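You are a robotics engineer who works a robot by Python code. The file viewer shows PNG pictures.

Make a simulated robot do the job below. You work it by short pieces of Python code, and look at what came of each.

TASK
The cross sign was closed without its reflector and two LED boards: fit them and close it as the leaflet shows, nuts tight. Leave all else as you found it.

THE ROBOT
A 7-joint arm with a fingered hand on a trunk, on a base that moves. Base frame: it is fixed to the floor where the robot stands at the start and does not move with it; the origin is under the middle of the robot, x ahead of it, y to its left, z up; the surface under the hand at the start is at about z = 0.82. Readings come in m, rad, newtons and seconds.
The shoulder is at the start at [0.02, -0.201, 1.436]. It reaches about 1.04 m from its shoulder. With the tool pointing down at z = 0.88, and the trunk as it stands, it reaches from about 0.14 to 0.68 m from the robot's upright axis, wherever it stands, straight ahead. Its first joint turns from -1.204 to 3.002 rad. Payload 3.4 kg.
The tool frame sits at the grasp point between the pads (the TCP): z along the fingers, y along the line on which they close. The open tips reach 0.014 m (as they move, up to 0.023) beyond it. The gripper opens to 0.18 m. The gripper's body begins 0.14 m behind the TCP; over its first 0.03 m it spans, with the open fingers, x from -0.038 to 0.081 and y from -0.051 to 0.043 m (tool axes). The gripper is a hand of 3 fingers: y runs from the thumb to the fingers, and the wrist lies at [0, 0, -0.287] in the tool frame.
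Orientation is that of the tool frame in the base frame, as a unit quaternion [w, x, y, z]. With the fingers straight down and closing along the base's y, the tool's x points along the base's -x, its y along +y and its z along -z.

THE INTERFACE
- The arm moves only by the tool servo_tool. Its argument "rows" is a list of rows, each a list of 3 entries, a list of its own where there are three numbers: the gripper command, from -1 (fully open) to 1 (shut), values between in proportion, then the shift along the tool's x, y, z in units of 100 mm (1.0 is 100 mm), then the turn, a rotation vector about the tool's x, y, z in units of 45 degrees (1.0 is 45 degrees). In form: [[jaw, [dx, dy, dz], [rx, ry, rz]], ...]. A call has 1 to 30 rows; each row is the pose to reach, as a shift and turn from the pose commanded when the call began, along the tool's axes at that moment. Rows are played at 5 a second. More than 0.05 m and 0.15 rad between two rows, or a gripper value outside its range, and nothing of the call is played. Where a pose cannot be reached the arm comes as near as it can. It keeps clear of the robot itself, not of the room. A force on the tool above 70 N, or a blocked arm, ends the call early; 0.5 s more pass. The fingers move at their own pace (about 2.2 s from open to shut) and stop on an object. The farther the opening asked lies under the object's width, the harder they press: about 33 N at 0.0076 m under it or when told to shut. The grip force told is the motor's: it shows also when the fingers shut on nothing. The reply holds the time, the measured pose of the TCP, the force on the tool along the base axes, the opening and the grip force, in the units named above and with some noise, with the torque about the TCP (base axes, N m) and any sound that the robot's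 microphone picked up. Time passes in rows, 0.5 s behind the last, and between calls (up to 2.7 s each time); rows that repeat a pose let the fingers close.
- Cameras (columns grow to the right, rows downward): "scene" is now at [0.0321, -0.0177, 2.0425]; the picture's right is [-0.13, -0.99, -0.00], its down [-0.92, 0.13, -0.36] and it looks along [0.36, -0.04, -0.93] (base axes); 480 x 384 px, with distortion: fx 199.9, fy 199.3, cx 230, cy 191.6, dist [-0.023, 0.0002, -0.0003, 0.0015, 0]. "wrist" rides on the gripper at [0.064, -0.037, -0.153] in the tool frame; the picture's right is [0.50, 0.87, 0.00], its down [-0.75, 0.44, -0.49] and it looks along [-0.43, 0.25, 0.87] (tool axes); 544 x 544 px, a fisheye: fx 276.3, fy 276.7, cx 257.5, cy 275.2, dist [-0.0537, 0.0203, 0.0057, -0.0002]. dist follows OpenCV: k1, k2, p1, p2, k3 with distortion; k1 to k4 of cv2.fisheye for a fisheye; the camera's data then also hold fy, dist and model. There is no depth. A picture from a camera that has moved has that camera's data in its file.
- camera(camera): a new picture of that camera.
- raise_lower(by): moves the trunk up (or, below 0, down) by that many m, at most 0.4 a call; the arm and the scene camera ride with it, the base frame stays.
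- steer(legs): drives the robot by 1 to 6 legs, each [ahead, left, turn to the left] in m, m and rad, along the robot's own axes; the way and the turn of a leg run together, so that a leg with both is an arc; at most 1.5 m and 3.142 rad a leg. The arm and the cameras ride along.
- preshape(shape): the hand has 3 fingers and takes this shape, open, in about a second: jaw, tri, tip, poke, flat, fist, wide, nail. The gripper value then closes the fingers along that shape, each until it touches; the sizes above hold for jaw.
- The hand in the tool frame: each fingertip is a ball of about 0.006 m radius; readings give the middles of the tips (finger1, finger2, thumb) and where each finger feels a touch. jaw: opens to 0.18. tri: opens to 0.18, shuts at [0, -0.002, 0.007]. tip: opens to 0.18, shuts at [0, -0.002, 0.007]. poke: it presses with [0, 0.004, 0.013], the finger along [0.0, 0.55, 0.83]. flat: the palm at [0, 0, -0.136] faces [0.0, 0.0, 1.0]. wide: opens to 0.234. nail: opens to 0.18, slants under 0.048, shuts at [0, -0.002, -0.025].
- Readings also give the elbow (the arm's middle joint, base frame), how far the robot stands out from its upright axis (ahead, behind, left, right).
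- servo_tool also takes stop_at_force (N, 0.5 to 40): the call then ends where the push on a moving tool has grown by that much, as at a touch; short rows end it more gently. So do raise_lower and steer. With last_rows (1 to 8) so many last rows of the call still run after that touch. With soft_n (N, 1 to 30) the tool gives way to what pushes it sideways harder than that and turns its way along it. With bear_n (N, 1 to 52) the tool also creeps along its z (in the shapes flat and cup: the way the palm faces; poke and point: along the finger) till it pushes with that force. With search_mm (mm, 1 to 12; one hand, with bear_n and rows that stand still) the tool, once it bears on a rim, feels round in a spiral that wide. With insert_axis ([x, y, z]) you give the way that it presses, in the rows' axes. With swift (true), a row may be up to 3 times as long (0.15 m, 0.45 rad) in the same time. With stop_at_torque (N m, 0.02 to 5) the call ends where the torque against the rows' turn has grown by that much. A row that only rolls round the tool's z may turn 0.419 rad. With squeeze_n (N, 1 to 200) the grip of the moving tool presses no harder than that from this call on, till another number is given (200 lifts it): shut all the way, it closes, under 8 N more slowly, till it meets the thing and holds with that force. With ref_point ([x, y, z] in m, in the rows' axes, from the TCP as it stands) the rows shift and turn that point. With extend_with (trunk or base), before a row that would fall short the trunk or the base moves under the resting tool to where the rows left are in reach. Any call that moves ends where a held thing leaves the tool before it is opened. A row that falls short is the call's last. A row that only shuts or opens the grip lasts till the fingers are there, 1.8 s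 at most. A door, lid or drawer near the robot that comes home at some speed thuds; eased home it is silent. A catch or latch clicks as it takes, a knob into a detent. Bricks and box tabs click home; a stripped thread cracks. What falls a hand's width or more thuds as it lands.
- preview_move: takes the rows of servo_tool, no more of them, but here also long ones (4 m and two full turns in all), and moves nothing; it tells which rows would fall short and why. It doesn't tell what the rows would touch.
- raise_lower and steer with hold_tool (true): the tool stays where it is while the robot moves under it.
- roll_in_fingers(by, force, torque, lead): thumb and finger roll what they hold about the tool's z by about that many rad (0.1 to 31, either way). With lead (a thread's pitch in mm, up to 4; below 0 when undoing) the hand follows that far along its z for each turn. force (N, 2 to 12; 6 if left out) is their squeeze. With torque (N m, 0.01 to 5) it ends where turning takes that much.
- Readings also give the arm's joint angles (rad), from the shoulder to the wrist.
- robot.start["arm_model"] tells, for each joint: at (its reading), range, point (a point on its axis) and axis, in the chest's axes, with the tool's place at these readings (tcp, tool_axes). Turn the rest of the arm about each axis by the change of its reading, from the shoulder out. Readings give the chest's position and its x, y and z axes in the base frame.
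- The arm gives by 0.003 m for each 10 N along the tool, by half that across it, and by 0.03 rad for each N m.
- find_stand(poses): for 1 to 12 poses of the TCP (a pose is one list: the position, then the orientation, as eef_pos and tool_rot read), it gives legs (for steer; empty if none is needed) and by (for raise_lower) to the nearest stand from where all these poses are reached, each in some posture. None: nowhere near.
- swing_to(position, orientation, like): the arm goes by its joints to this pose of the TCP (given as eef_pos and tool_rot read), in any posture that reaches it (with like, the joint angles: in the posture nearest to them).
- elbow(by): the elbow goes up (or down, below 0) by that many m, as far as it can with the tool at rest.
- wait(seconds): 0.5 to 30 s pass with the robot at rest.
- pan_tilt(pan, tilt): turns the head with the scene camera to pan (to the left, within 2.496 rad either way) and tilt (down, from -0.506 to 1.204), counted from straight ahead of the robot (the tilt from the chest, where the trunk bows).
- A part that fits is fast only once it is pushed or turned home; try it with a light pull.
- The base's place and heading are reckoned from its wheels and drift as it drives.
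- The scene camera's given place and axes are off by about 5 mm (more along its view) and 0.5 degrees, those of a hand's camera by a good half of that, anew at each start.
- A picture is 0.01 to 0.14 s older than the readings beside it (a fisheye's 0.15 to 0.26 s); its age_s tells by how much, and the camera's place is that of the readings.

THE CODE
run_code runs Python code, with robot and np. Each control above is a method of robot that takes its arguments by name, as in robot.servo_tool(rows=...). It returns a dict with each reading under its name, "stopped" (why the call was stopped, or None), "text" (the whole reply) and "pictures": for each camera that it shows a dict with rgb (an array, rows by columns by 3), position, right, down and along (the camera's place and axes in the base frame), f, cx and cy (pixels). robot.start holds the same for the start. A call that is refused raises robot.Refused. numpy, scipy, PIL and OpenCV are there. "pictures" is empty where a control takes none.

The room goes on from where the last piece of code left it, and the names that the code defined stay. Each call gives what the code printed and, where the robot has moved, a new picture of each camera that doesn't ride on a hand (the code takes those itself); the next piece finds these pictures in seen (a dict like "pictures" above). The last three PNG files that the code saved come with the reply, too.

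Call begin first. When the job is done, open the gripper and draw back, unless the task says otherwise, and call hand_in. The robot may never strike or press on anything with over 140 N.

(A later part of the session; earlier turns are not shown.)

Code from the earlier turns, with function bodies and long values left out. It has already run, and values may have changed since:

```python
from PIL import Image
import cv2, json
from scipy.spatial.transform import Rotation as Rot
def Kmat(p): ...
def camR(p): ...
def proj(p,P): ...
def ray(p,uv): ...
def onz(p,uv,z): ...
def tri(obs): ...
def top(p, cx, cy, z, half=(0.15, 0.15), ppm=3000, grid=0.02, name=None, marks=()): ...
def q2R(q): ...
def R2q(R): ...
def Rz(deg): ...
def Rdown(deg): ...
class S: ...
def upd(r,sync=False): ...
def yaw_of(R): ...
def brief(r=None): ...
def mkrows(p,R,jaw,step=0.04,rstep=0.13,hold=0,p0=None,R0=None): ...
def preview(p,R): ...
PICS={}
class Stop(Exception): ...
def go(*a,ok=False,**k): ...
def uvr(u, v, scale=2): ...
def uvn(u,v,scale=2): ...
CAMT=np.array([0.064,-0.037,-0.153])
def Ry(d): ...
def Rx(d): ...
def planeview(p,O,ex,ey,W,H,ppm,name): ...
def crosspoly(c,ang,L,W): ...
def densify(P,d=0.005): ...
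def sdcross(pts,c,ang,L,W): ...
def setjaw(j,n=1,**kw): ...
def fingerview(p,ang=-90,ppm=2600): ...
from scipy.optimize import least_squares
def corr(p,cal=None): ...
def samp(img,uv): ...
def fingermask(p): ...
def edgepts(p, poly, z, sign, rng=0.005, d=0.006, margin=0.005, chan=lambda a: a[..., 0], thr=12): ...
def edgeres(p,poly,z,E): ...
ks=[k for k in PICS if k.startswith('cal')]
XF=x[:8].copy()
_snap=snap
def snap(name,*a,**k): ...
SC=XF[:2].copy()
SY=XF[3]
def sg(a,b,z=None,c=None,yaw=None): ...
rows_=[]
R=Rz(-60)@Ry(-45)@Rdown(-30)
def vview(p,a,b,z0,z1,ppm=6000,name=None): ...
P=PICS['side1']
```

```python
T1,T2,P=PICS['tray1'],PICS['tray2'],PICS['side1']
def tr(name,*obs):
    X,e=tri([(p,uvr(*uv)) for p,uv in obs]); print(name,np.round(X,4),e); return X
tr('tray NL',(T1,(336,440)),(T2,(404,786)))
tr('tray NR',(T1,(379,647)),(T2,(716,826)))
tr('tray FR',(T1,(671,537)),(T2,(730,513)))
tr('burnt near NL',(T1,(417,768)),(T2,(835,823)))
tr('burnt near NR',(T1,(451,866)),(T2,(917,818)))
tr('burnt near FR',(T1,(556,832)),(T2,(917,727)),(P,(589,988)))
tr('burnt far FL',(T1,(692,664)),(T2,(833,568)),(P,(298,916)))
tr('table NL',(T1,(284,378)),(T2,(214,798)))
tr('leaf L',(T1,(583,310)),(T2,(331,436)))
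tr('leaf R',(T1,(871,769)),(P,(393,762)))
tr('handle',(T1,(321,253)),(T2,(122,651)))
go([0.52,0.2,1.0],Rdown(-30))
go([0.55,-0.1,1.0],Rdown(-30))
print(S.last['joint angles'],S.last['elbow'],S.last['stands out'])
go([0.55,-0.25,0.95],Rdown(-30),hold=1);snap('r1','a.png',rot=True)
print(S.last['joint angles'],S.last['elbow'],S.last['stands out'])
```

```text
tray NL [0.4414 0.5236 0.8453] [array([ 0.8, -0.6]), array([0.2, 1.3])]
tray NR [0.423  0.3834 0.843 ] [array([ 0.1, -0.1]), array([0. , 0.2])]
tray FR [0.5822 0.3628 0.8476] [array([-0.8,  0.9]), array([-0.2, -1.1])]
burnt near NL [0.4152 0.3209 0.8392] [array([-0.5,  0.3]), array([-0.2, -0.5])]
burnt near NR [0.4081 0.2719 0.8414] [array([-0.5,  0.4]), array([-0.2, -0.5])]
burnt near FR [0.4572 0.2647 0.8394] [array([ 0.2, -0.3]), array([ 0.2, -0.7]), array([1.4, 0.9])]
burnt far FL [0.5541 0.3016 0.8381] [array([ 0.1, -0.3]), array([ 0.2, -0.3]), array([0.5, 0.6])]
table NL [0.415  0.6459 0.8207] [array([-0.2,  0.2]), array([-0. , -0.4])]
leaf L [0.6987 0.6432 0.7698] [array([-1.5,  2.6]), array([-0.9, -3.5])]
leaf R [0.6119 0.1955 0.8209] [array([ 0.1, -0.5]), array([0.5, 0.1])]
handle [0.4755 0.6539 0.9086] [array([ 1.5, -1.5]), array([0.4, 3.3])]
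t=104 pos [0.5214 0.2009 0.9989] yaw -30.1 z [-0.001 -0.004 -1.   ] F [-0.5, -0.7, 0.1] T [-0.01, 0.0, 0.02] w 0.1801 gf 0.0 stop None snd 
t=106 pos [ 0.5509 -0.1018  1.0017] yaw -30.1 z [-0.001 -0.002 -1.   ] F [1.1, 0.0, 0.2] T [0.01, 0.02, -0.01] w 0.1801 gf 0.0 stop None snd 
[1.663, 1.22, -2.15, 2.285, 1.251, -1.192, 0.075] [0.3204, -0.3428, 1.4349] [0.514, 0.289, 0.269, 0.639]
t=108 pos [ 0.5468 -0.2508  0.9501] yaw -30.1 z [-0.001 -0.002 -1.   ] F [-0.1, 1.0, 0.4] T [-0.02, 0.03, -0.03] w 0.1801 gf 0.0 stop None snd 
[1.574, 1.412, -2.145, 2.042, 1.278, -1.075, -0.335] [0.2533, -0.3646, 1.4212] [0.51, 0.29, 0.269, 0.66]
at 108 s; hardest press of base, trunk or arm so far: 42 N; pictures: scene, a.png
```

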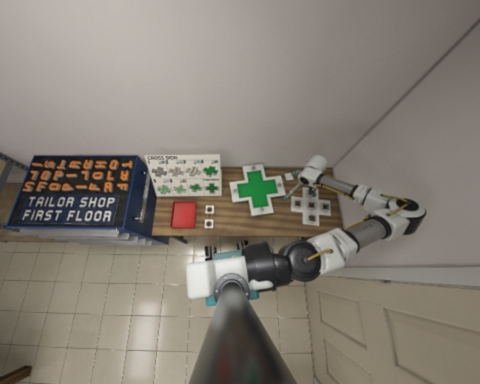

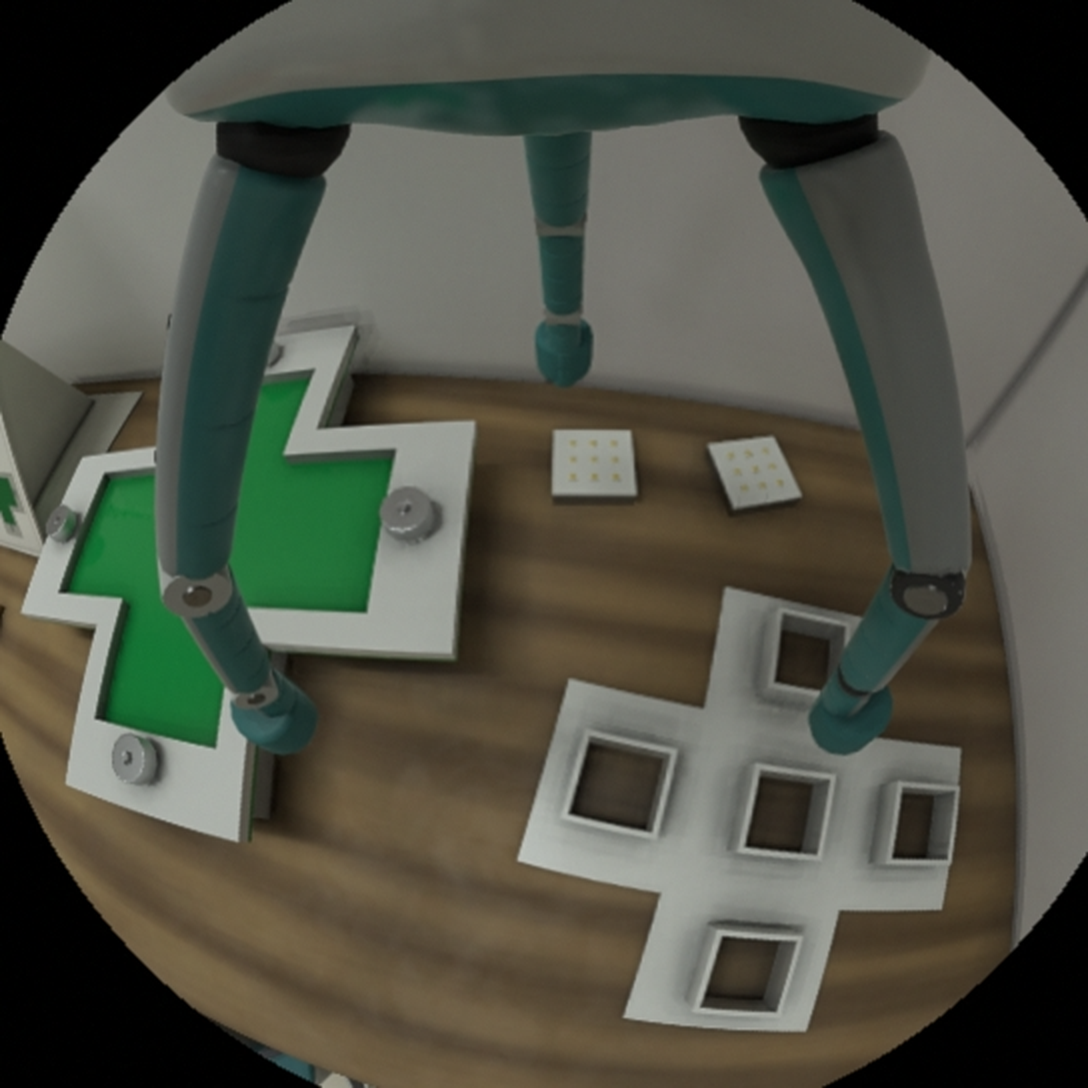

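```python
go([0.58,-0.33,0.95],Rdown(-90),hold=1);snap('r2','a.png',rot=True)
print(S.last['joint angles'],S.last['elbow'],S.last['stands out'])
R1,R2=PICS['r1'],PICS['r2']
a=np.hstack([top(p,0.68,-0.32,0.83,half=(0.05,0.1),ppm=3500,grid=0.02) for p in (R1,R2)])
b=np.hstack([top(p,0.47,-0.355,0.84,half=(0.1,0.1),ppm=3500,grid=0.02) for p in (R1,R2)])
Image.fromarray(np.vstack([a,b])).save('b.png')
def tipfront(p,ppm=8000):
    t=p['tips'][1]; er=np.r_[t[:2]/np.hypot(*t[:2]),0]; et=np.array([er[1],-er[0],0])
    U,V=np.meshgrid(-0.02+np.arange(int(0.04*ppm))/ppm,-0.04+np.arange(int(0.055*ppm))/ppm)
    pts=p['eef']+(t+U.reshape(-1,1)*et+V.reshape(-1,1)*np.array([0,0,1.]))@p['R'].T
    uv=proj(p,pts).astype(np.float32)
    im=np.ascontiguousarray(cv2.remap(p['rgb'],uv[:,0].reshape(U.shape),uv[:,1].reshape(U.shape),cv2.INTER_CUBIC))
    im=np.clip(im*1.6,0,255).astype(np.uint8)
    cv2.circle(im,(int(0.02*ppm),int(0.04*ppm)),int(0.006*ppm),(255,0,0),1); return im
Image.fromarray(np.hstack([tipfront(PICS[k]) for k in ('h_wide_-1','side1','h_tip_0','h_tip_0.7','h_nail_0.75')])).save('c.png')
```

```text
t=111 pos [ 0.5782 -0.3293  0.9505] yaw -90.3 z [-0.004 -0.001 -1.   ] F [-0.9, 1.0, 0.1] T [0.0, 0.0, 0.0] w 0.1801 gf 0.1 stop None snd 
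[1.513, 1.396, -2.033, 1.798, 1.424, -1.073, 0.449] [0.2536, -0.3658, 1.4154] [0.495, 0.29, 0.269, 0.654]
at 111 s; hardest press of base, trunk or arm so far: 42 N; pictures: scene, a.png, b.png, c.png
```

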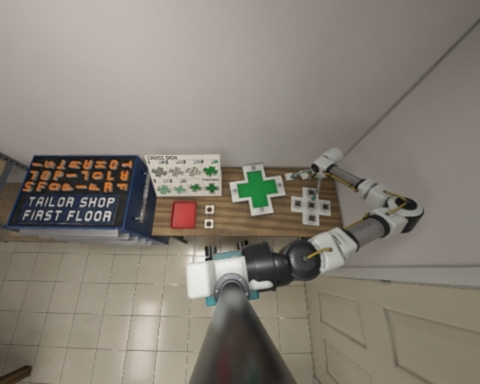

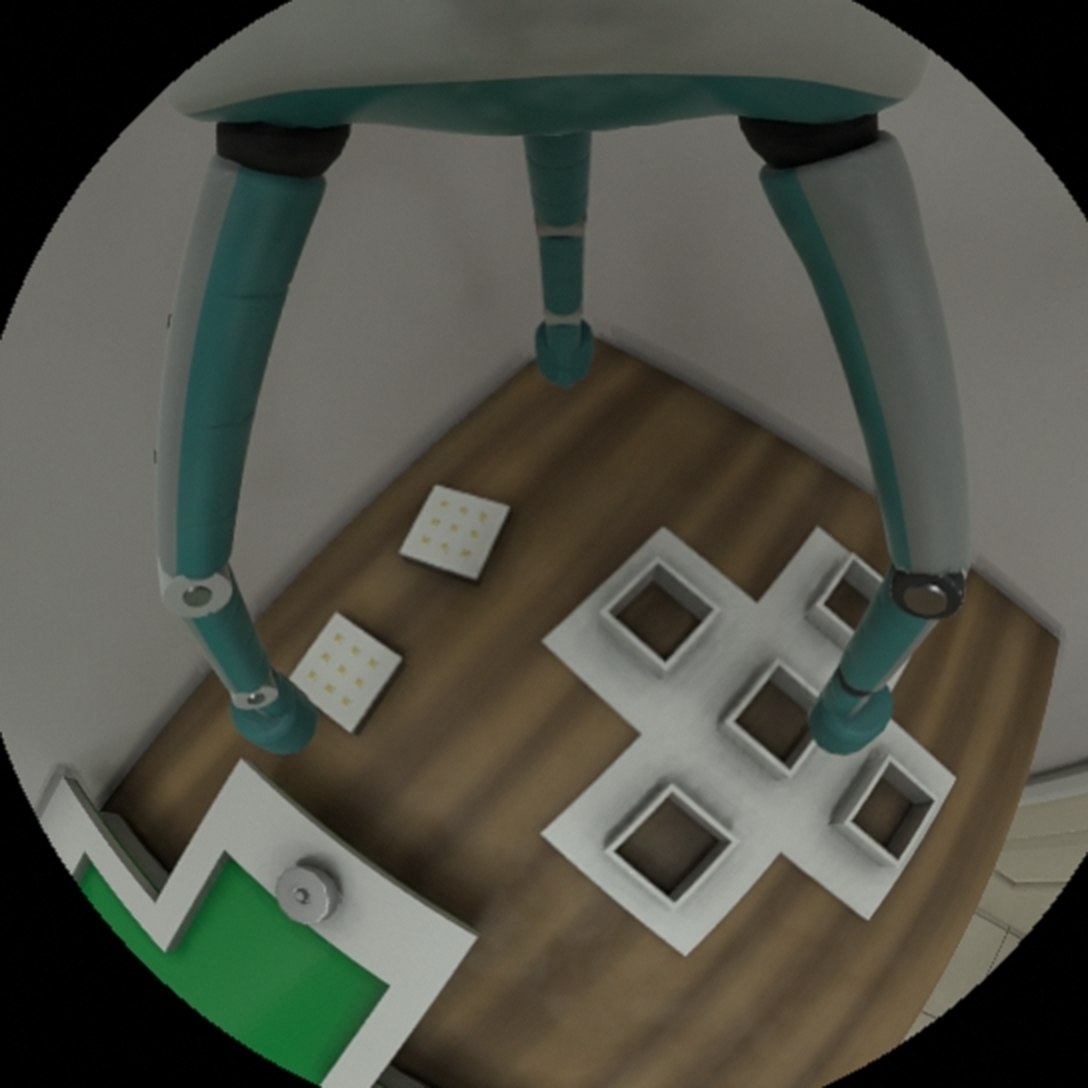

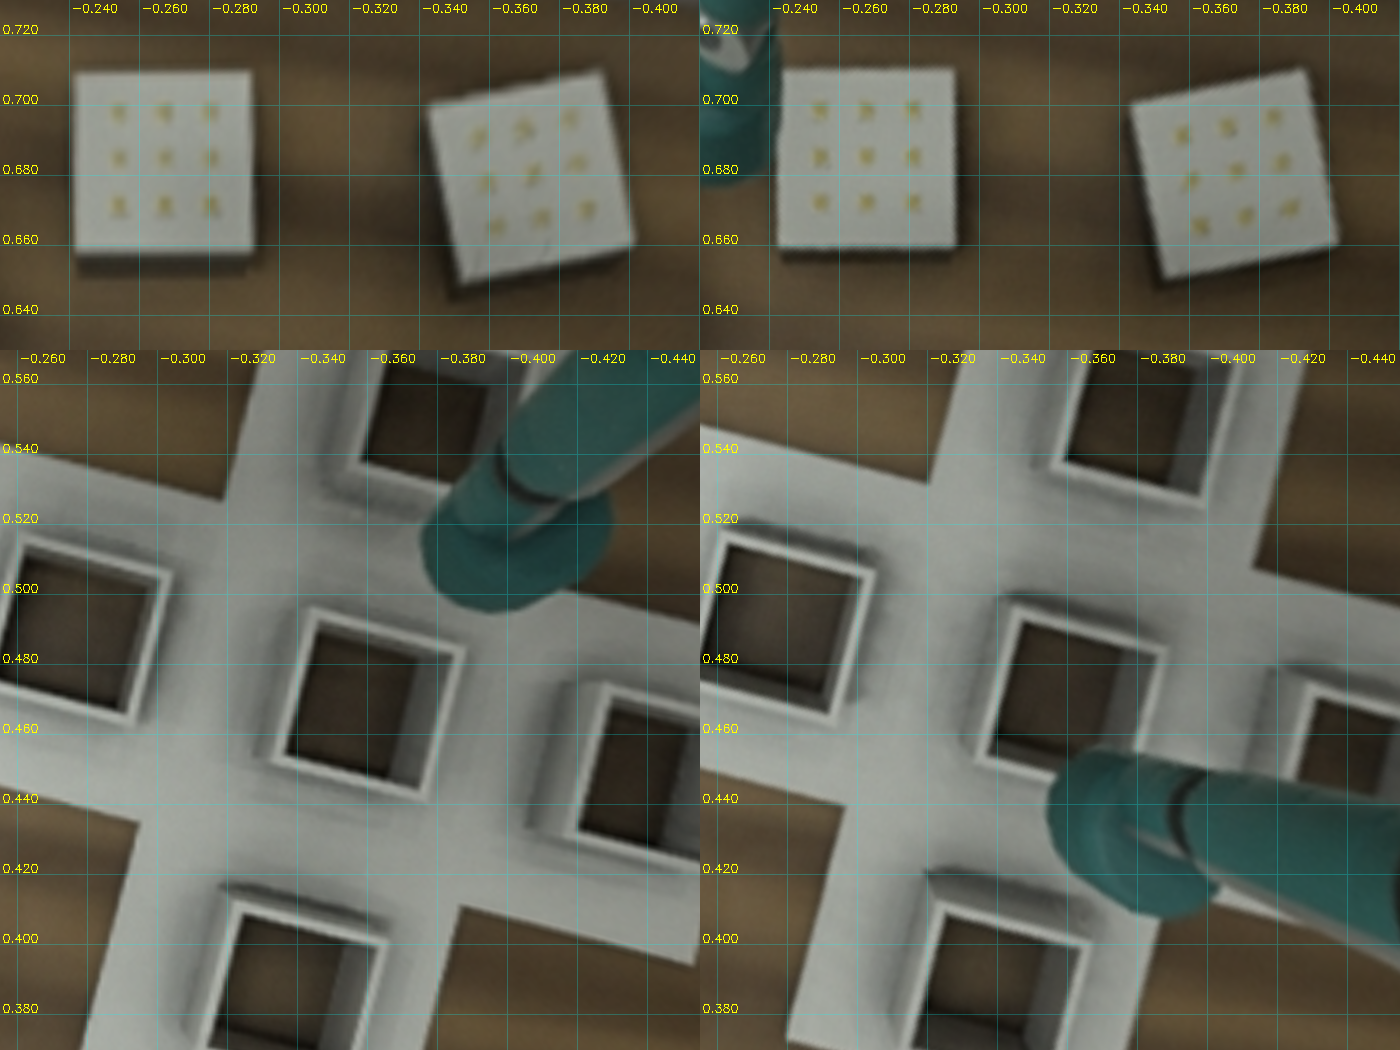

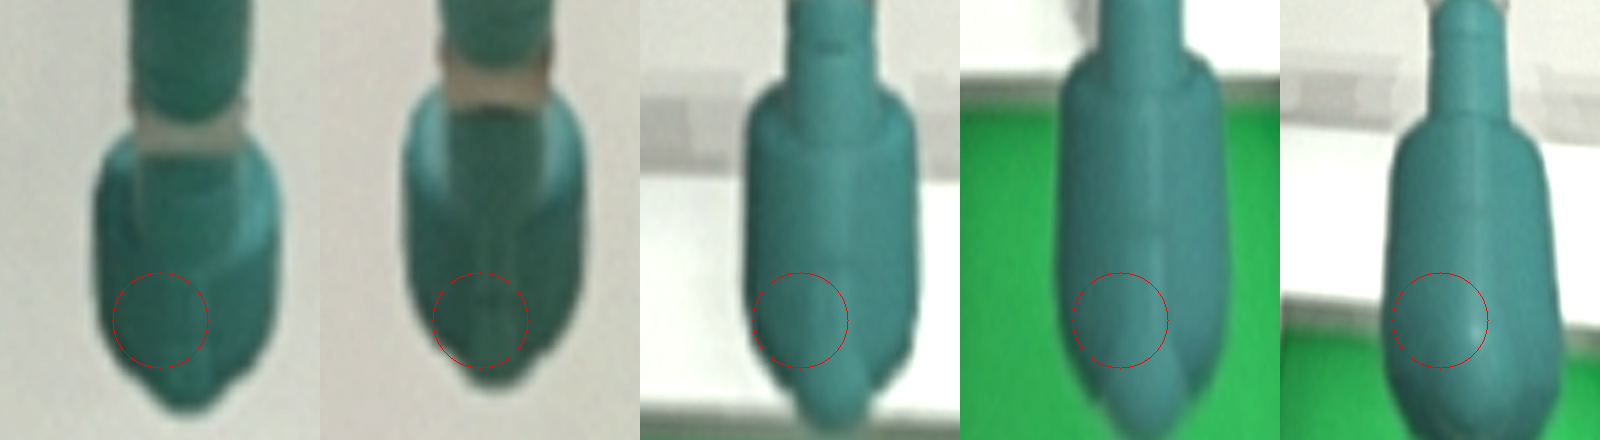

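```python
for k in ('h_wide_-1','side1','h_tip_0','h_tip_0.7','r1'):
    p=PICS[k]
    X=p['eef']+p['tips']@p['R'].T
    print(k,np.round(proj(p,X),1).tolist(),np.round(proj(p['raw'],X),1).tolist(), np.round(p['R'].T@(p['raw']['position']-p['eef']),4),np.round(p['R'].T@(p['position']-p['eef']),4))
p=PICS['h_tip_0.7']
im=cv2.resize(p['rgb'][160:330,160:370],None,fx=6,fy=6,interpolation=cv2.INTER_CUBIC)
im=np.clip(im*1.5,0,255).astype(np.uint8)
X=p['eef']+np.vstack([p['tips'],[0,0,0.007]])@p['R'].T
for q,c in ((p,(255,0,0)),(p['raw'],(255,255,0))):
    for u in proj(q,X): cv2.circle(im,(int((u[0]-160+.5)*6),int((u[1]-160+.5)*6)),int(6*276*0.006/0.175),c,1)
Image.fromarray(im).save('a.png')
```

```text
h_wide_-1 [[435.5, 180.0], [257.4, 395.1], [81.2, 175.9]] [[432.5, 178.4], [254.8, 396.4], [76.8, 177.4]] [ 0.0668 -0.0351 -0.1513] [ 0.0659 -0.0382 -0.152 ]
side1 [[392.7, 186.0], [259.2, 356.9], [131.0, 184.9]] [[389.3, 184.9], [256.3, 358.0], [126.4, 186.1]] [ 0.0637 -0.0368 -0.1526] [ 0.0628 -0.04   -0.1533]
h_tip_0 [[328.4, 218.2], [256.3, 317.7], [188.0, 217.9]] [[324.2, 217.9], [252.7, 318.7], [183.1, 218.7]] [ 0.0668 -0.0351 -0.1513] [ 0.0659 -0.0382 -0.152 ]
h_tip_0.7 [[286.6, 240.8], [257.9, 280.9], [230.4, 239.3]] [[282.2, 241.1], [253.8, 281.6], [225.7, 239.8]] [ 0.0668 -0.0351 -0.1513] [ 0.0659 -0.0382 -0.152 ]
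r1 [[391.9, 187.0], [258.5, 356.9], [131.1, 185.6]] [[388.5, 186.0], [255.7, 358.0], [126.5, 186.8]] [ 0.0647 -0.0366 -0.1531] [ 0.0639 -0.0397 -0.1538]
at 111 s; hardest press of base, trunk or arm so far: 42 N; pictures: a.png
```

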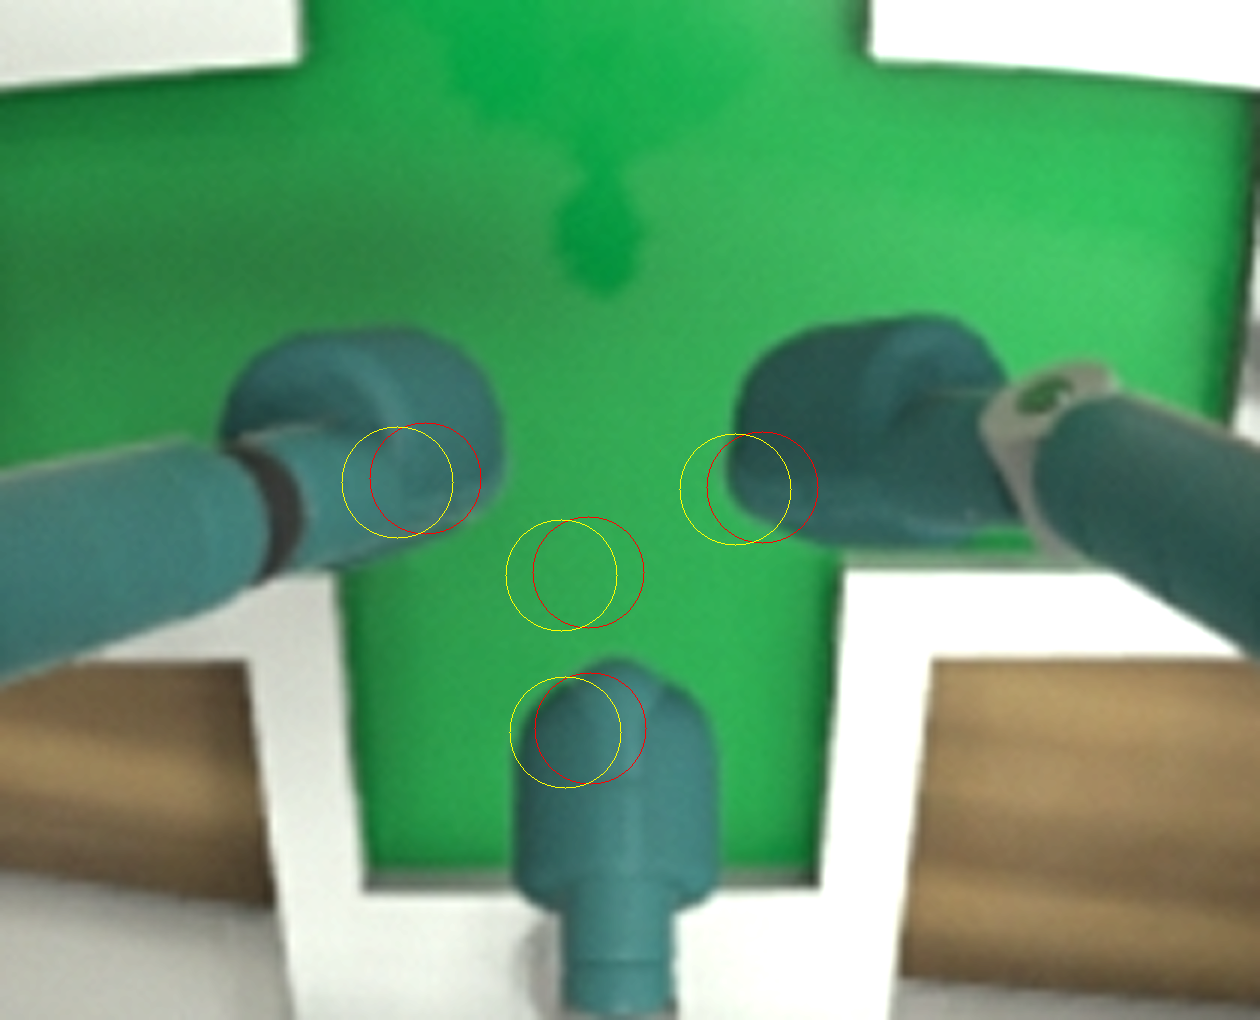

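```python
for k,p in PICS.items():
    if k.startswith('h_') and k not in('h_tip_0','h_wide_0','h_nail_0'): continue
    raw=p['raw']; Cr=camR(raw)@p['R']
    if k=='sign1': C0=Cr
    print(k.ljust(9),np.round(p['eef'],4),'rel',np.round(p['R'].T@(raw['position']-p['eef'])*1000,1),'world dev',np.round((raw['position']-p['eef']-p['R']@CAMT)*1000,1),'rot',np.round(Rot.from_matrix(C0.T@Cr).as_rotvec()*1000,1))
for i in range(3):
    r=robot.wait(seconds=0.5); c=robot.camera(camera='wrist')
    print(r['eef_pos'],r['tool_rot'],c['pictures']['wrist']['position'],c['pictures']['wrist']['along'],[k for k in c])
```

```text
sign1     [ 0.5883 -0.3142  1.0549] rel [  64.   -36.9 -152.9] world dev [ 0.   0.1 -0.1] rot [0. 0. 0.]
leaf1     [0.5287 0.3549 1.0414] rel [  63.   -35.4 -154. ] world dev [1.6 1.  1. ] rot [ 3.3 -1.1  0.8]
sign2     [ 0.5882 -0.0375  1.0547] rel [  63.2  -35.8 -152.9] world dev [ 0.8  1.2 -0. ] rot [ 2.4 -1.2  3.7]
leaf2     [0.6645 0.4565 1.0118] rel [  62.5  -37.9 -152.7] world dev [ 0.6 -1.6  0.4] rot [ 1.5 -0.7 -0.4]
sign3     [0.5477 0.0546 1.0004] rel [  63.4  -35.5 -150.9] world dev [ 1.2  1.  -2.1] rot [-0.8 -1.9  1.4]
sign4     [ 0.5478 -0.1249  0.9994] rel [  64.6  -37.  -152.8] world dev [-0.5  0.3 -0.2] rot [2.3 0.9 5.4]
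h_tip_0   [ 0.601  -0.0308  1.0027] rel [  66.8  -35.1 -151.3] world dev [-1.5  3.1 -1.7] rot [0.3 1.1 2.6]
h_nail_0  [ 0.601  -0.0308  1.0027] rel [  66.8  -35.1 -151.3] world dev [-1.5  3.1 -1.7] rot [0.3 1.1 2.6]
h_wide_0  [ 0.601  -0.0308  1.0027] rel [  66.8  -35.1 -151.3] world dev [-1.5  3.1 -1.7] rot [0.3 1.1 2.6]
cal0      [ 0.5994 -0.0298  0.962 ] rel [  64.4  -36.1 -151.9] world dev [ 0.1  1.  -1.1] rot [0.8 0.2 1.9]
cal1      [0.5805 0.0308 1.0017] rel [  63.6  -37.4 -153.1] world dev [-0.4 -0.4  0.1] rot [ 0.8 -1.5  3.4]
cal2      [ 0.5804 -0.0308  0.9715] rel [  63.8  -37.1 -151.9] world dev [-0.3 -0.  -1.1] rot [0.4 0.9 1.2]
cal3      [ 0.5993 -0.0813  1.0313] rel [  64.4  -35.8 -153.9] world dev [1.2 0.4 0.9] rot [ 2.9 -1.1  0.2]
cal4      [ 0.5601 -0.089   0.9607] rel [  63.8  -37.9 -153.5] world dev [ 0.2 -0.9  0.5] rot [ 0.2 -0.9 -1.1]
cal5      [ 0.5992 -0.0308  0.9826] rel [  60.5  -36.3 -151.7] world dev [ 1.1  3.4 -1.3] rot [ 0.3 -1.1  0.8]
cal6      [ 0.5807 -0.0287  1.0009] rel [  64.3  -36.1 -153.2] world dev [-0.6 -0.7  0.2] rot [ 1.2 -1.6  0.8]
cal7      [0.6194 0.019  1.0516] rel [  62.6  -36.2 -151.8] world dev [ 0.8  1.4 -1.2] rot [ 1.1 -2.3 -0.7]
side1     [0.502  0.2021 0.95  ] rel [  63.7  -36.8 -152.6] world dev [ 0.2 -0.4  0. ] rot [ 2.3 -1.2  0.7]
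tray1     [0.5018 0.3307 0.9398] rel [  63.4  -34.8 -153.1] world dev [-0.6  2.2  0.1] rot [2.4 0.9 2.7]
tray2     [0.503  0.4505 0.9394] rel [  64.1  -35.2 -151.9] world dev [ 0.8  1.6 -1.1] rot [-0.8  0.7  2.4]
r1        [ 0.5481 -0.2507  0.9497] rel [  64.7  -36.6 -153.1] world dev [-0.4  0.7  0.1] rot [0.5 0.5 2. ]
r2        [ 0.5782 -0.3293  0.9507] rel [  63.   -35.5 -153.8] world dev [ 1.5 -1.   0.8] rot [ 0.7 -1.1  1.9]
[0.5781, -0.3294, 0.9507] [0.0, 0.709, 0.705, -0.001] [ 0.5432 -0.266   1.1044] [ 0.2421 -0.4285 -0.8705] ['stopped', 'text', 'taken', 'pictures']
[0.5781, -0.3293, 0.9507] [0.0, 0.709, 0.705, -0.001] [ 0.5432 -0.2659  1.1044] [ 0.2422 -0.4285 -0.8705] ['stopped', 'text', 'taken', 'pictures']
[0.5781, -0.3293, 0.9507] [0.0, 0.709, 0.705, -0.001] [ 0.5432 -0.2659  1.1044] [ 0.2421 -0.4285 -0.8705] ['stopped', 'text', 'taken', 'pictures']
at 113 s; hardest press of base, trunk or arm so far: 42 N; pictures: scene
```

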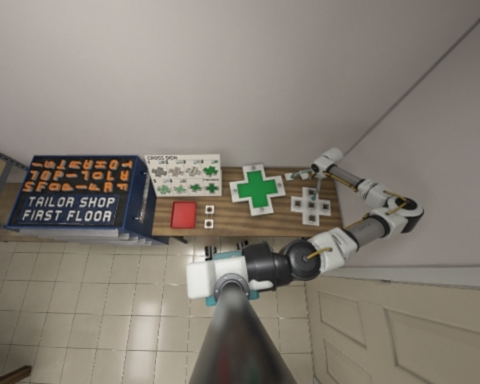

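```python
Cs=[camR(p['raw'])@p['R'] for k,p in PICS.items() if not k.startswith('h_')]
CN=Rot.from_matrix(np.array(Cs)).mean().as_matrix(); print(np.round(CN,4))
print(np.mean([p['R'].T@(p['raw']['position']-p['eef']) for k,p in PICS.items() if not k.startswith('h_')],0))
t_=np.arcsin(-CN[1,2]); c30,s30=np.cos(np.pi/6),0.5
CN=np.array([[s30,c30,0],[-c30*np.cos(t_),s30*np.cos(t_),-np.sin(t_)],[-c30*np.sin(t_),s30*np.sin(t_),np.cos(t_)]]); print(np.round(CN,4))
CAMT=np.array([0.0638,-0.0368,-0.1528])
def toolof(p):
    raw=p.get('raw',p); R=camR(raw).T@CN; return raw['position']-R@CAMT,R
def snap(name='_',save=None,scale=2,wait=True,rot=True):
    p=corr(_snap(name,save,scale,wait,rot)); p['eef_r'],p['R_r']=p['eef'],p['R']; p['eef'],p['R']=toolof(p); PICS[name]=p; return p
for k,p in PICS.items(): p['eef_r'],p['R_r']=p['eef'],p['R']; p['eef'],p['R']=toolof(p)
def fine(p,R,n=3,tol=0.0004,rtol=0.003,name='_',**kw):
    p=np.asarray(p,float)
    for i in range(n+1):
        q=snap(name); e=p-q['eef']; er=Rot.from_matrix(R@q['R'].T).as_rotvec()
        S.cp,S.cR=q['eef'].copy(),q['R'].copy()
        if (np.linalg.norm(e)<tol and np.linalg.norm(er)<rtol) or i==n: break
        go(p,R,quiet=True,hold=1,**kw)
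    print('fine',i,'err mm',np.round(e*1000,2),'mrad',np.round(er*1000,1)); return q
def J(w,wide=False): return float(1-2*w/(0.234 if wide else 0.18))
RN=0.1415
NUT={'N':sg(-RN,0),'L':sg(0,RN),'R':sg(0,-RN),'F':sg(RN,0)}
go([0.55,-0.2,0.98],Rdown(-30))
go([*NUT['N'],0.96],Rdown(-30),jaw=J(0.038),hold=3)
go([*NUT['N'],0.91],Rdown(-30),hold=1)
q=fine([*NUT['N'],0.91],Rdown(-30),name='n1')
def zoom(p,name,box=(160,130,370,340),sc=5,marks=(),gain=1.2):
    im=cv2.resize(p['rgb'][box[1]:box[3],box[0]:box[2]],None,fx=sc,fy=sc,interpolation=cv2.INTER_CUBIC)
    im=np.ascontiguousarray(np.clip(im*gain,0,255).astype(np.uint8))
    for m in marks:
        u=proj(p,m)[0]; cv2.drawMarker(im,(int((u[0]-box[0]+.5)*sc),int((u[1]-box[1]+.5)*sc)),(255,0,0),cv2.MARKER_CROSS,16,1)
    im=im[::-1,::-1]
    if name: Image.fromarray(im).save(name)
    return im
zoom(q,'a.png',marks=[[*NUT['N'],0.885]]+list(q['eef']+q['tips']@q['R'].T))
print(S.last['text'])
```

```text
[[ 5.003e-01  8.658e-01  4.000e-04]
 [-7.536e-01  4.357e-01 -4.923e-01]
 [-4.264e-01  2.460e-01  8.704e-01]]
[ 0.06353498 -0.03633818 -0.15272601]
[[ 0.5     0.866   0.    ]
 [-0.7538  0.4352 -0.4923]
 [-0.4263  0.2461  0.8704]]
t=116 pos [ 0.5499 -0.1995  0.9803] yaw -30.4 z [ 0.008 -0.    -1.   ] F [1.2, 0.9, 0.1] T [-0.02, 0.0, -0.02] w 0.1801 gf 0.1 stop None snd 
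t=118 pos [ 0.4735 -0.0345  0.9619] yaw -30.4 z [ 0.006  0.    -1.   ] F [0.8, 0.1, 0.2] T [-0.01, 0.01, -0.04] w 0.041 gf 3.2 stop None snd 
t=119 pos [ 0.4703 -0.0335  0.9106] yaw -30.4 z [ 0.006 -0.002 -1.   ] F [-0.5, -0.5, -0.2] T [-0.01, 0.0, 0.02] w 0.0378 gf 0.0 stop None snd 
fine 3 err mm [ 0.4  -1.31  0.08] mrad [ 4.7 -1.1 -4.2]
clock: 122.3
eef_pos: [0.4712, -0.0339, 0.9105]
tool_rot: [0.001, 0.256, 0.967, -0.002]
force: [0.2, 0.2, 0.2]
mean force: [-0.35, -0.33, -0.01]
ft_torque: [-0.03, 0.02, 0.0]
width: 0.0378
gripper_force: 0.0
shape: tip
fingertips: [[0.0218, 0.0127, 0.0071], [-0.0226, 0.0136, 0.0071], [0.0005, -0.0247, 0.0073]]
joint angles: [1.361, 1.133, -2.178, 2.396, 0.867, -1.148, 0.405]
elbow: [0.3379, -0.3296, 1.3659]
trunk travel left (down, up): [-0.533, 0.009]
robot x, y, heading: [0.1402, 0.2112, 0.006]
stands out: [0.402, 0.289, 0.269, 0.621]
chest position: [0.1438, 0.2016, 1.4234]
chest axes: [[1.0, 0.0017, -0.0018], [-0.0017, 1.0, 0.005], [0.0018, -0.0049, 1.0]]
head pan, tilt: [-0.134, 1.201]
hardest press of base, trunk or arm so far: 42 N
stops so far: 3
at 122 s; hardest press of base, trunk or arm so far: 42 N; pictures: scene, a.png
```

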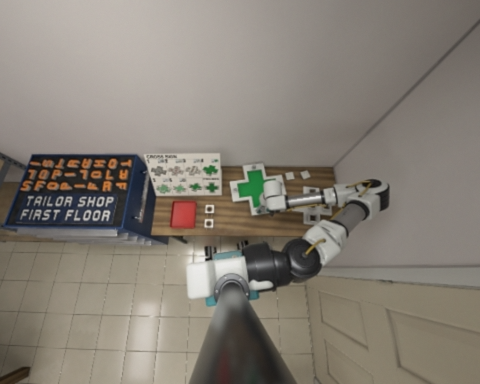

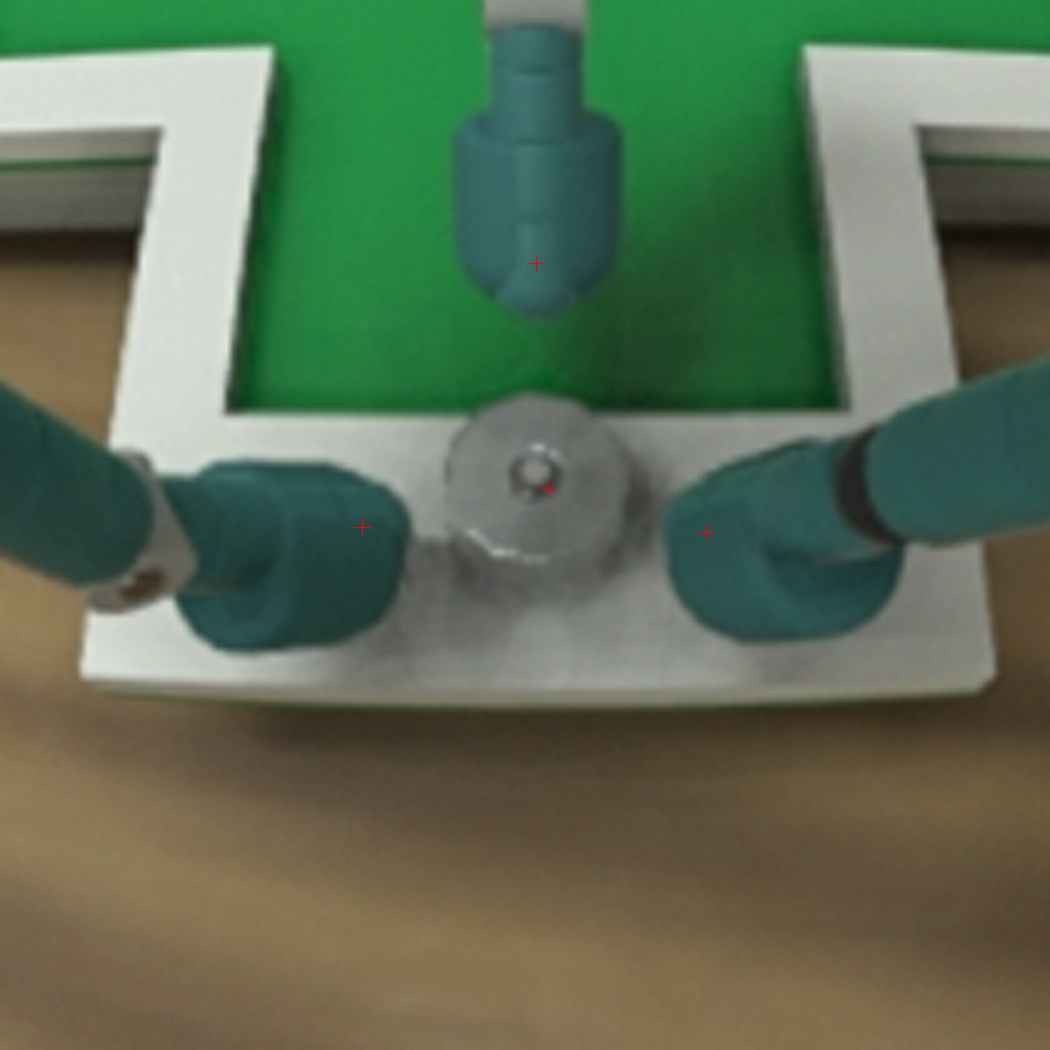

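```python
def withpose(p,pos,R):
    raw=dict(p['raw']); raw.pop('raw',None); raw['position']=pos+R@CAMT; C=CN@R.T; raw['right'],raw['down'],raw['along']=C
    q=corr(raw); q['eef'],q['R']=np.array(pos),R; q['tips']=p['tips']; return q
def fitframe(p,x0,fixz=False,rngs=(0.005,0.003),tilt=False):
    y=np.array(x0[:4],float)
    for rng in rngs:
        E1=edgepts(p,crosspoly(y[:2],y[3],XF[4],XF[5]),y[2],1,rng);E2=edgepts(p,crosspoly(y[:2],y[3],XF[6],XF[7]),y[2],-1,rng)
        g=lambda y:np.r_[edgeres(p,crosspoly(y[:2],y[3],XF[4],XF[5]),y[2],E1),edgeres(p,crosspoly(y[:2],y[3],XF[6],XF[7]),y[2],E2),(y[2]-x0[2])*(100 if fixz else 0)]*1000
        s=least_squares(g,y,loss='cauchy',f_scale=0.4,x_scale=[1e-3]*3+[0.3]); y=s.x
    return y,np.median(np.abs(s.fun)),len(s.fun)
p0=np.r_[NUT['N']+[0.03,0],0.93]
go(p0,Rdown(-30),hold=1)
rng_=np.random.default_rng(0)
for i in range(8):
    d=rng_.normal(size=3)*0.002*(i%4!=3)
    go(p0+d,Rdown(-30),hold=1,quiet=True); q=snap('t%d'%i)
    o=[]
    for pp in (q,withpose(q,q['eef_r'],q['R_r']),withpose(q,S.cp,S.cR)):
        y,m,n_=fitframe(pp,XF); o.append(np.round((y-XF[:4])*[1e3,1e3,1e3,1],2))
    print(np.round(d*1e3,1),'cam',o[0],'eef',o[1],'cmd',o[2],round(m,2),n_)
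```

```text
t=123 pos [ 0.5006 -0.0359  0.9305] yaw -29.7 z [ 0.001 -0.004 -1.   ] F [0.6, 0.2, -0.3] T [0.02, -0.02, 0.02] w 0.0381 gf 0.0 stop None snd 
[ 0.3 -0.3  1.3] cam [1.1  0.   1.17 0.04] eef [-0.07 -0.5   1.47  0.16] cmd [-0.64  1.54  0.24 -0.25] 0.18 221
[ 0.2 -1.1  0.7] cam [0.99 0.05 1.2  0.04] eef [-0.18 -0.48  1.49  0.15] cmd [-0.69  0.65 -0.27 -0.26] 0.18 220
[ 2.6  1.9 -1.4] cam [ 1.4   0.93 -0.73  0.05] eef [-1.21  0.34  0.14  0.14] cmd [-0.85  0.82 -0.38 -0.27] 0.22 218
[-0. -0.  0.] cam [ 0.86 -0.34  1.05 -0.05] eef [-0.83 -0.33  0.57  0.13] cmd [-1.44  0.87 -0.68 -0.28] 0.19 225
[-4.7 -0.4 -2.5] cam [ 1.56  0.55  1.03 -0.08] eef [-0.27  0.14  1.17  0.13] cmd [-1.05  0.78  0.07 -0.31] 0.24 226
[-1.5 -1.1 -0.6] cam [ 1.21 -0.26  0.3  -0.09] eef [-1.09 -0.44 -1.19  0.12] cmd [-1.01  0.59 -0.75 -0.32] 0.23 220
[ 0.8  2.1 -0.3] cam [ 0.34 -0.51  1.02 -0.03] eef [-0.33 -0.01  0.37  0.13] cmd [-1.07  0.87 -0.25 -0.29] 0.24 217
[ 0. -0.  0.] cam [0.72 0.4  0.14 0.02] eef [-0.23  0.13  1.17  0.12] cmd [-0.17  1.32 -0.35 -0.29] 0.18 220
at 133 s; hardest press of base, trunk or arm so far: 42 N; pictures: scene
```

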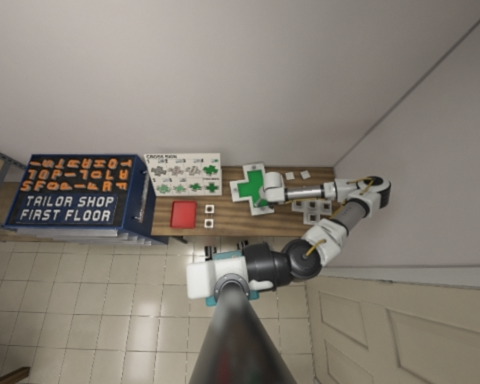

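```python
def avgpose(q):
    R=Rot.from_matrix([q['R'],q['R_r']]).mean().as_matrix(); return (q['eef']+q['eef_r'])/2,R
def framemodel(x=None):
    x=XF if x is None else x
    return [dict(poly=crosspoly(x[:2],x[3],x[4],x[5]),z=x[2],sign=1),dict(poly=crosspoly(x[:2],x[3],x[6],x[7]),z=x[2],sign=-1)]
def locate(q,model,rngs=(0.004,0.0025)):
    p0,R0=avgpose(q); y=np.zeros(6)
    mk=lambda y:withpose(q,p0+y[:3],Rot.from_rotvec(y[3:]).as_matrix()@R0)
    for rng in rngs:
        pp=mk(y); Es=[edgepts(pp,m['poly'],m['z'],m['sign'],min(rng,m.get('rng',1)),**m.get('kw',{})) for m in model]
        def g(y):
            pp=mk(y); return np.r_[np.concatenate([edgeres(pp,m['poly'],m['z'],E) for m,E in zip(model,Es)])*1000,y[:3]/0.002,y[3:]/[0.0015,0.0015,0.004]]
        s=least_squares(g,y,loss='cauchy',f_scale=0.5,x_scale=[1e-3]*3+[3e-3]*3); y=s.x
    out=mk(y); out['fit']=(np.round(y*1000,1),round(float(np.median(np.abs(s.fun))),2),len(s.fun)); return out
MODEL=[framemodel()]
def fine(p,R,n=3,tol=0.0004,rtol=0.004,name='_',vis=True,**kw):
    p=np.asarray(p,float)
    for i in range(n+1):
        q=snap(name)
        q=locate(q,MODEL[0]) if vis else withpose(q,*avgpose(q))
        PICS[name]=q
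        e=p-q['eef']; er=Rot.from_matrix(R@q['R'].T).as_rotvec()
        S.cp,S.cR=q['eef'].copy(),q['R'].copy()
        if (np.linalg.norm(e)<tol and np.linalg.norm(er)<rtol) or i==n: break
        go(p,R,quiet=True,hold=1,**kw)
    print('fine',i,'err mm',np.round(e*1000,2),'mrad',np.round(er*1000,1),q.get('fit')); return q
go([*NUT['N'],0.905],Rdown(-30),hold=1)
q=fine([*NUT['N'],0.905],Rdown(-30),name='n1')
zoom(q,'a.png',marks=[[*NUT['N'],0.885]]+list(q['eef']+q['tips']@q['R'].T))
r=go([*NUT['N'],0.882],step=0.002,stop_at_force=2.0,ok=True)
print(r['text'])
q=locate(snap('n1b'),MODEL[0]);print(q['eef'],q['fit'])
zoom(q,'b.png',marks=[[*NUT['N'],0.885]]+list(q['eef']+q['tips']@q['R'].T));
```

```text
t=133 pos [ 0.4697 -0.0372  0.9059] yaw -29.7 z [ 0.001 -0.004 -1.   ] F [-0.4, 0.0, -0.1] T [-0.02, -0.02, 0.0] w 0.0381 gf 0.1 stop None snd 
fine 3 err mm [ 0.2  -1.34 -0.46] mrad [ 1.7 -3.4  5.2] (array([-0.4, -0.5, -0.1, -0.1, -0.1, -0.3]), 0.18, 237)
t=140 pos [ 0.471  -0.0338  0.8879] yaw -30.3 z [-0.004 -0.001 -1.   ] F [-0.7, -0.7, 0.7] T [-0.01, 0.0, -0.05] w 0.0381 gf 0.1 stop stopped in row 11: the force on the tool changed by as much as was asked; the commanded pose now lies on the row's line, as far along as the tool got snd 
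clock: 139.8
eef_pos: [0.471, -0.0338, 0.8879]
tool_rot: [-0.002, 0.261, 0.965, -0.001]
force: [-0.7, -0.7, 0.7]
ft_torque: [-0.01, 0.0, -0.05]
width: 0.0381
gripper_force: 0.1
shape: tip
fingertips: [[0.0212, 0.0119, 0.0066], [-0.0226, 0.0136, 0.0071], [0.0005, -0.0247, 0.0073]]
touch: [[0.0218, 0.0137, 0.0149], -, -]
joint angles: [1.295, 1.107, -2.164, 2.34, 0.831, -1.114, 0.415]
elbow: [0.3464, -0.3247, 1.3559]
joints allow a turn about the tool's z of: [2.793, -3.491]
trunk travel left (down, up): [-0.533, 0.01]
robot x, y, heading: [0.1402, 0.2112, 0.006]
stands out: [0.403, 0.289, 0.269, 0.617]
chest position: [0.1423, 0.2017, 1.4248]
chest axes: [[1.0, 0.0017, -0.0015], [-0.0017, 1.0, 0.0049], [0.0015, -0.0049, 1.0]]
head pan, tilt: [-0.134, 1.201]
hardest press of base, trunk or arm so far: 42 N
stops so far: 3
stopped in row 11: the force on the tool changed by as much as was asked; the commanded pose now lies on the row's line, as far along as the tool got
[ 0.47096324 -0.03410374  0.88797524] (array([ 0.3, -0.4,  0.2, -0. , -0.5,  0.3]), 0.17, 215)
at 140 s; hardest press of base, trunk or arm so far: 42 N; pictures: scene, a.png, b.png
```

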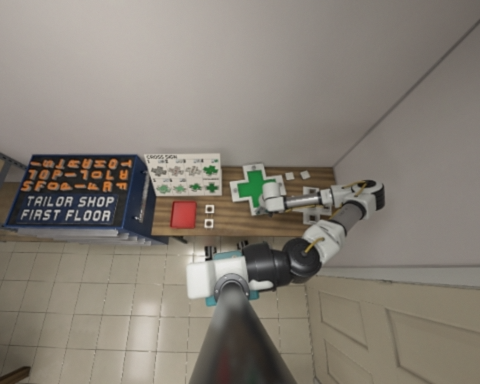

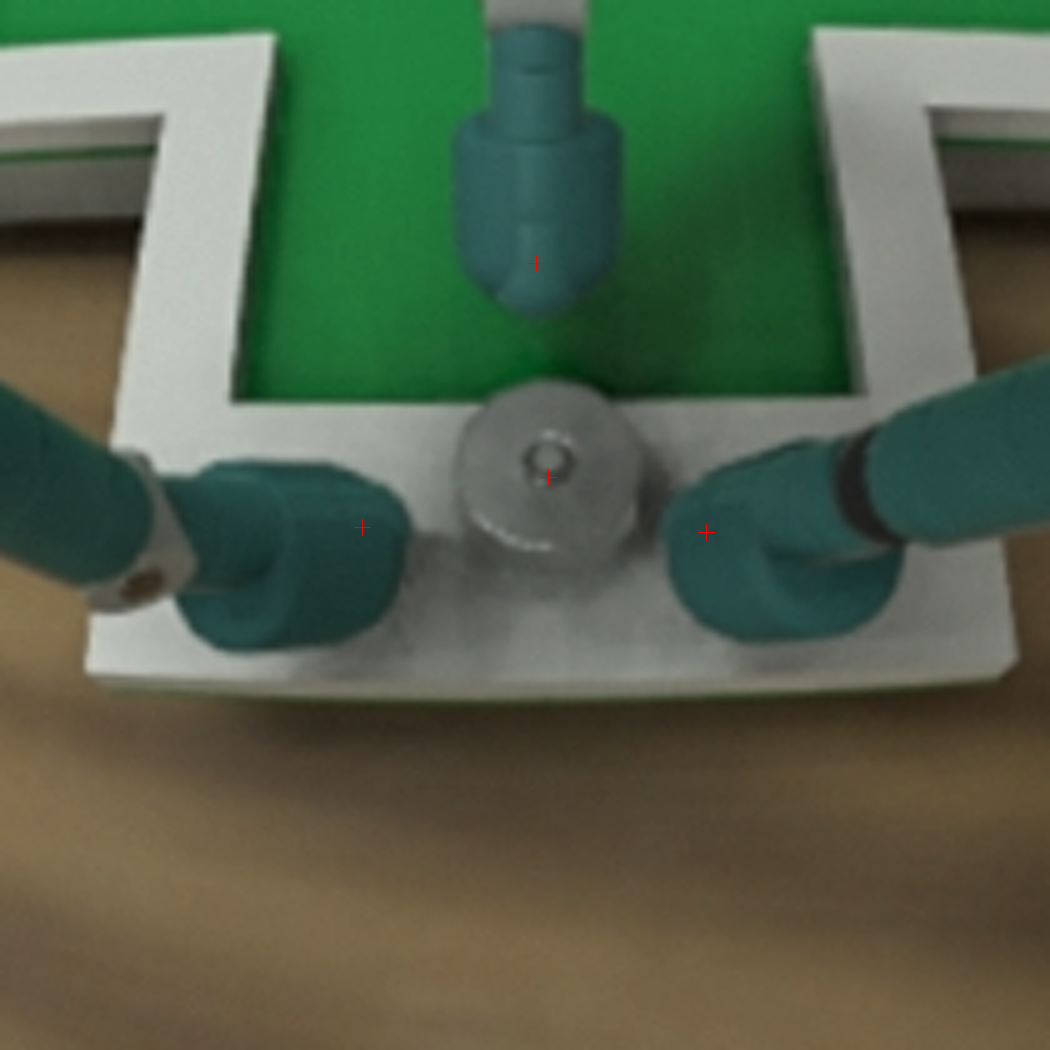

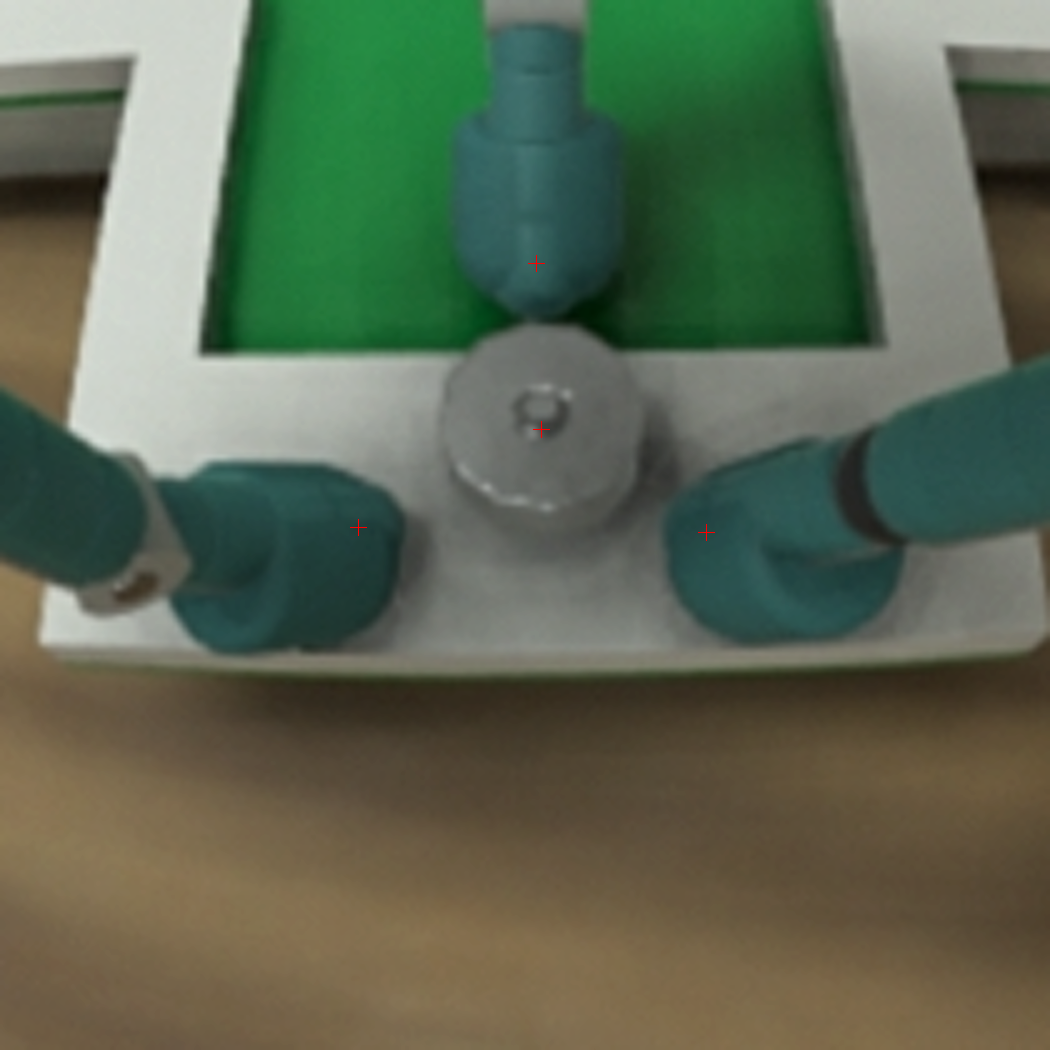

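```python
S.cp,S.cR=q['eef'].copy(),q['R'].copy()
go([*NUT['N'],0.8897],hold=1)
r=upd(robot.roll_in_fingers(by=-6.28,force=8,lead=-1.0),True); print(r['text'])
q=locate(snap('n1c'),MODEL[0]);print(q['eef'],q['fit'])
zoom(q,'a.png',marks=[[*NUT['N'],0.885]]+list(q['eef']+q['tips']@q['R'].T));
```

```text
t=141 pos [ 0.4696 -0.0339  0.8895] yaw -30.3 z [-0.004 -0.001 -1.   ] F [0.0, 1.2, -0.5] T [0.02, 0.0, -0.01] w 0.0379 gf 0.0 stop None snd 
clock: 165.9
eef_pos: [0.4715, -0.0339, 0.8913]
tool_rot: [0.0, 0.965, -0.263, -0.002]
force: [-0.1, -0.4, -0.2]
mean force: [-0.2, 0.24, -0.2]
ft_torque: [-0.03, 0.0, 0.0]
width: 0.0297
gripper_force: 0.1
shape: tip
fingertips: [[0.0178, 0.011, 0.0069], [-0.0185, 0.0099, 0.0065], [-0.0002, -0.0203, 0.0067]]
joint angles: [1.412, 1.098, -2.272, 2.36, 0.855, -1.08, -2.702]
elbow: [0.3536, -0.3209, 1.3684]
trunk travel left (down, up): [-0.527, 0.016]
robot x, y, heading: [0.1403, 0.2112, 0.006]
stands out: [0.431, 0.289, 0.269, 0.618]
chest position: [0.1432, 0.2022, 1.4196]
chest axes: [[1.0, 0.0017, -0.002], [-0.0017, 1.0, 0.005], [0.002, -0.0049, 1.0]]
head pan, tilt: [-0.134, 1.201]
hardest press of base, trunk or arm so far: 42 N
stops so far: 3
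fingers rolled: -6.283
strokes: 3
[ 0.47119221 -0.03426854  0.89064979] (array([ 0. , -0.3, -0.3,  0.4,  0.5, -0.3]), 0.16, 165)
at 166 s; hardest press of base, trunk or arm so far: 42 N; pictures: scene, a.png
```

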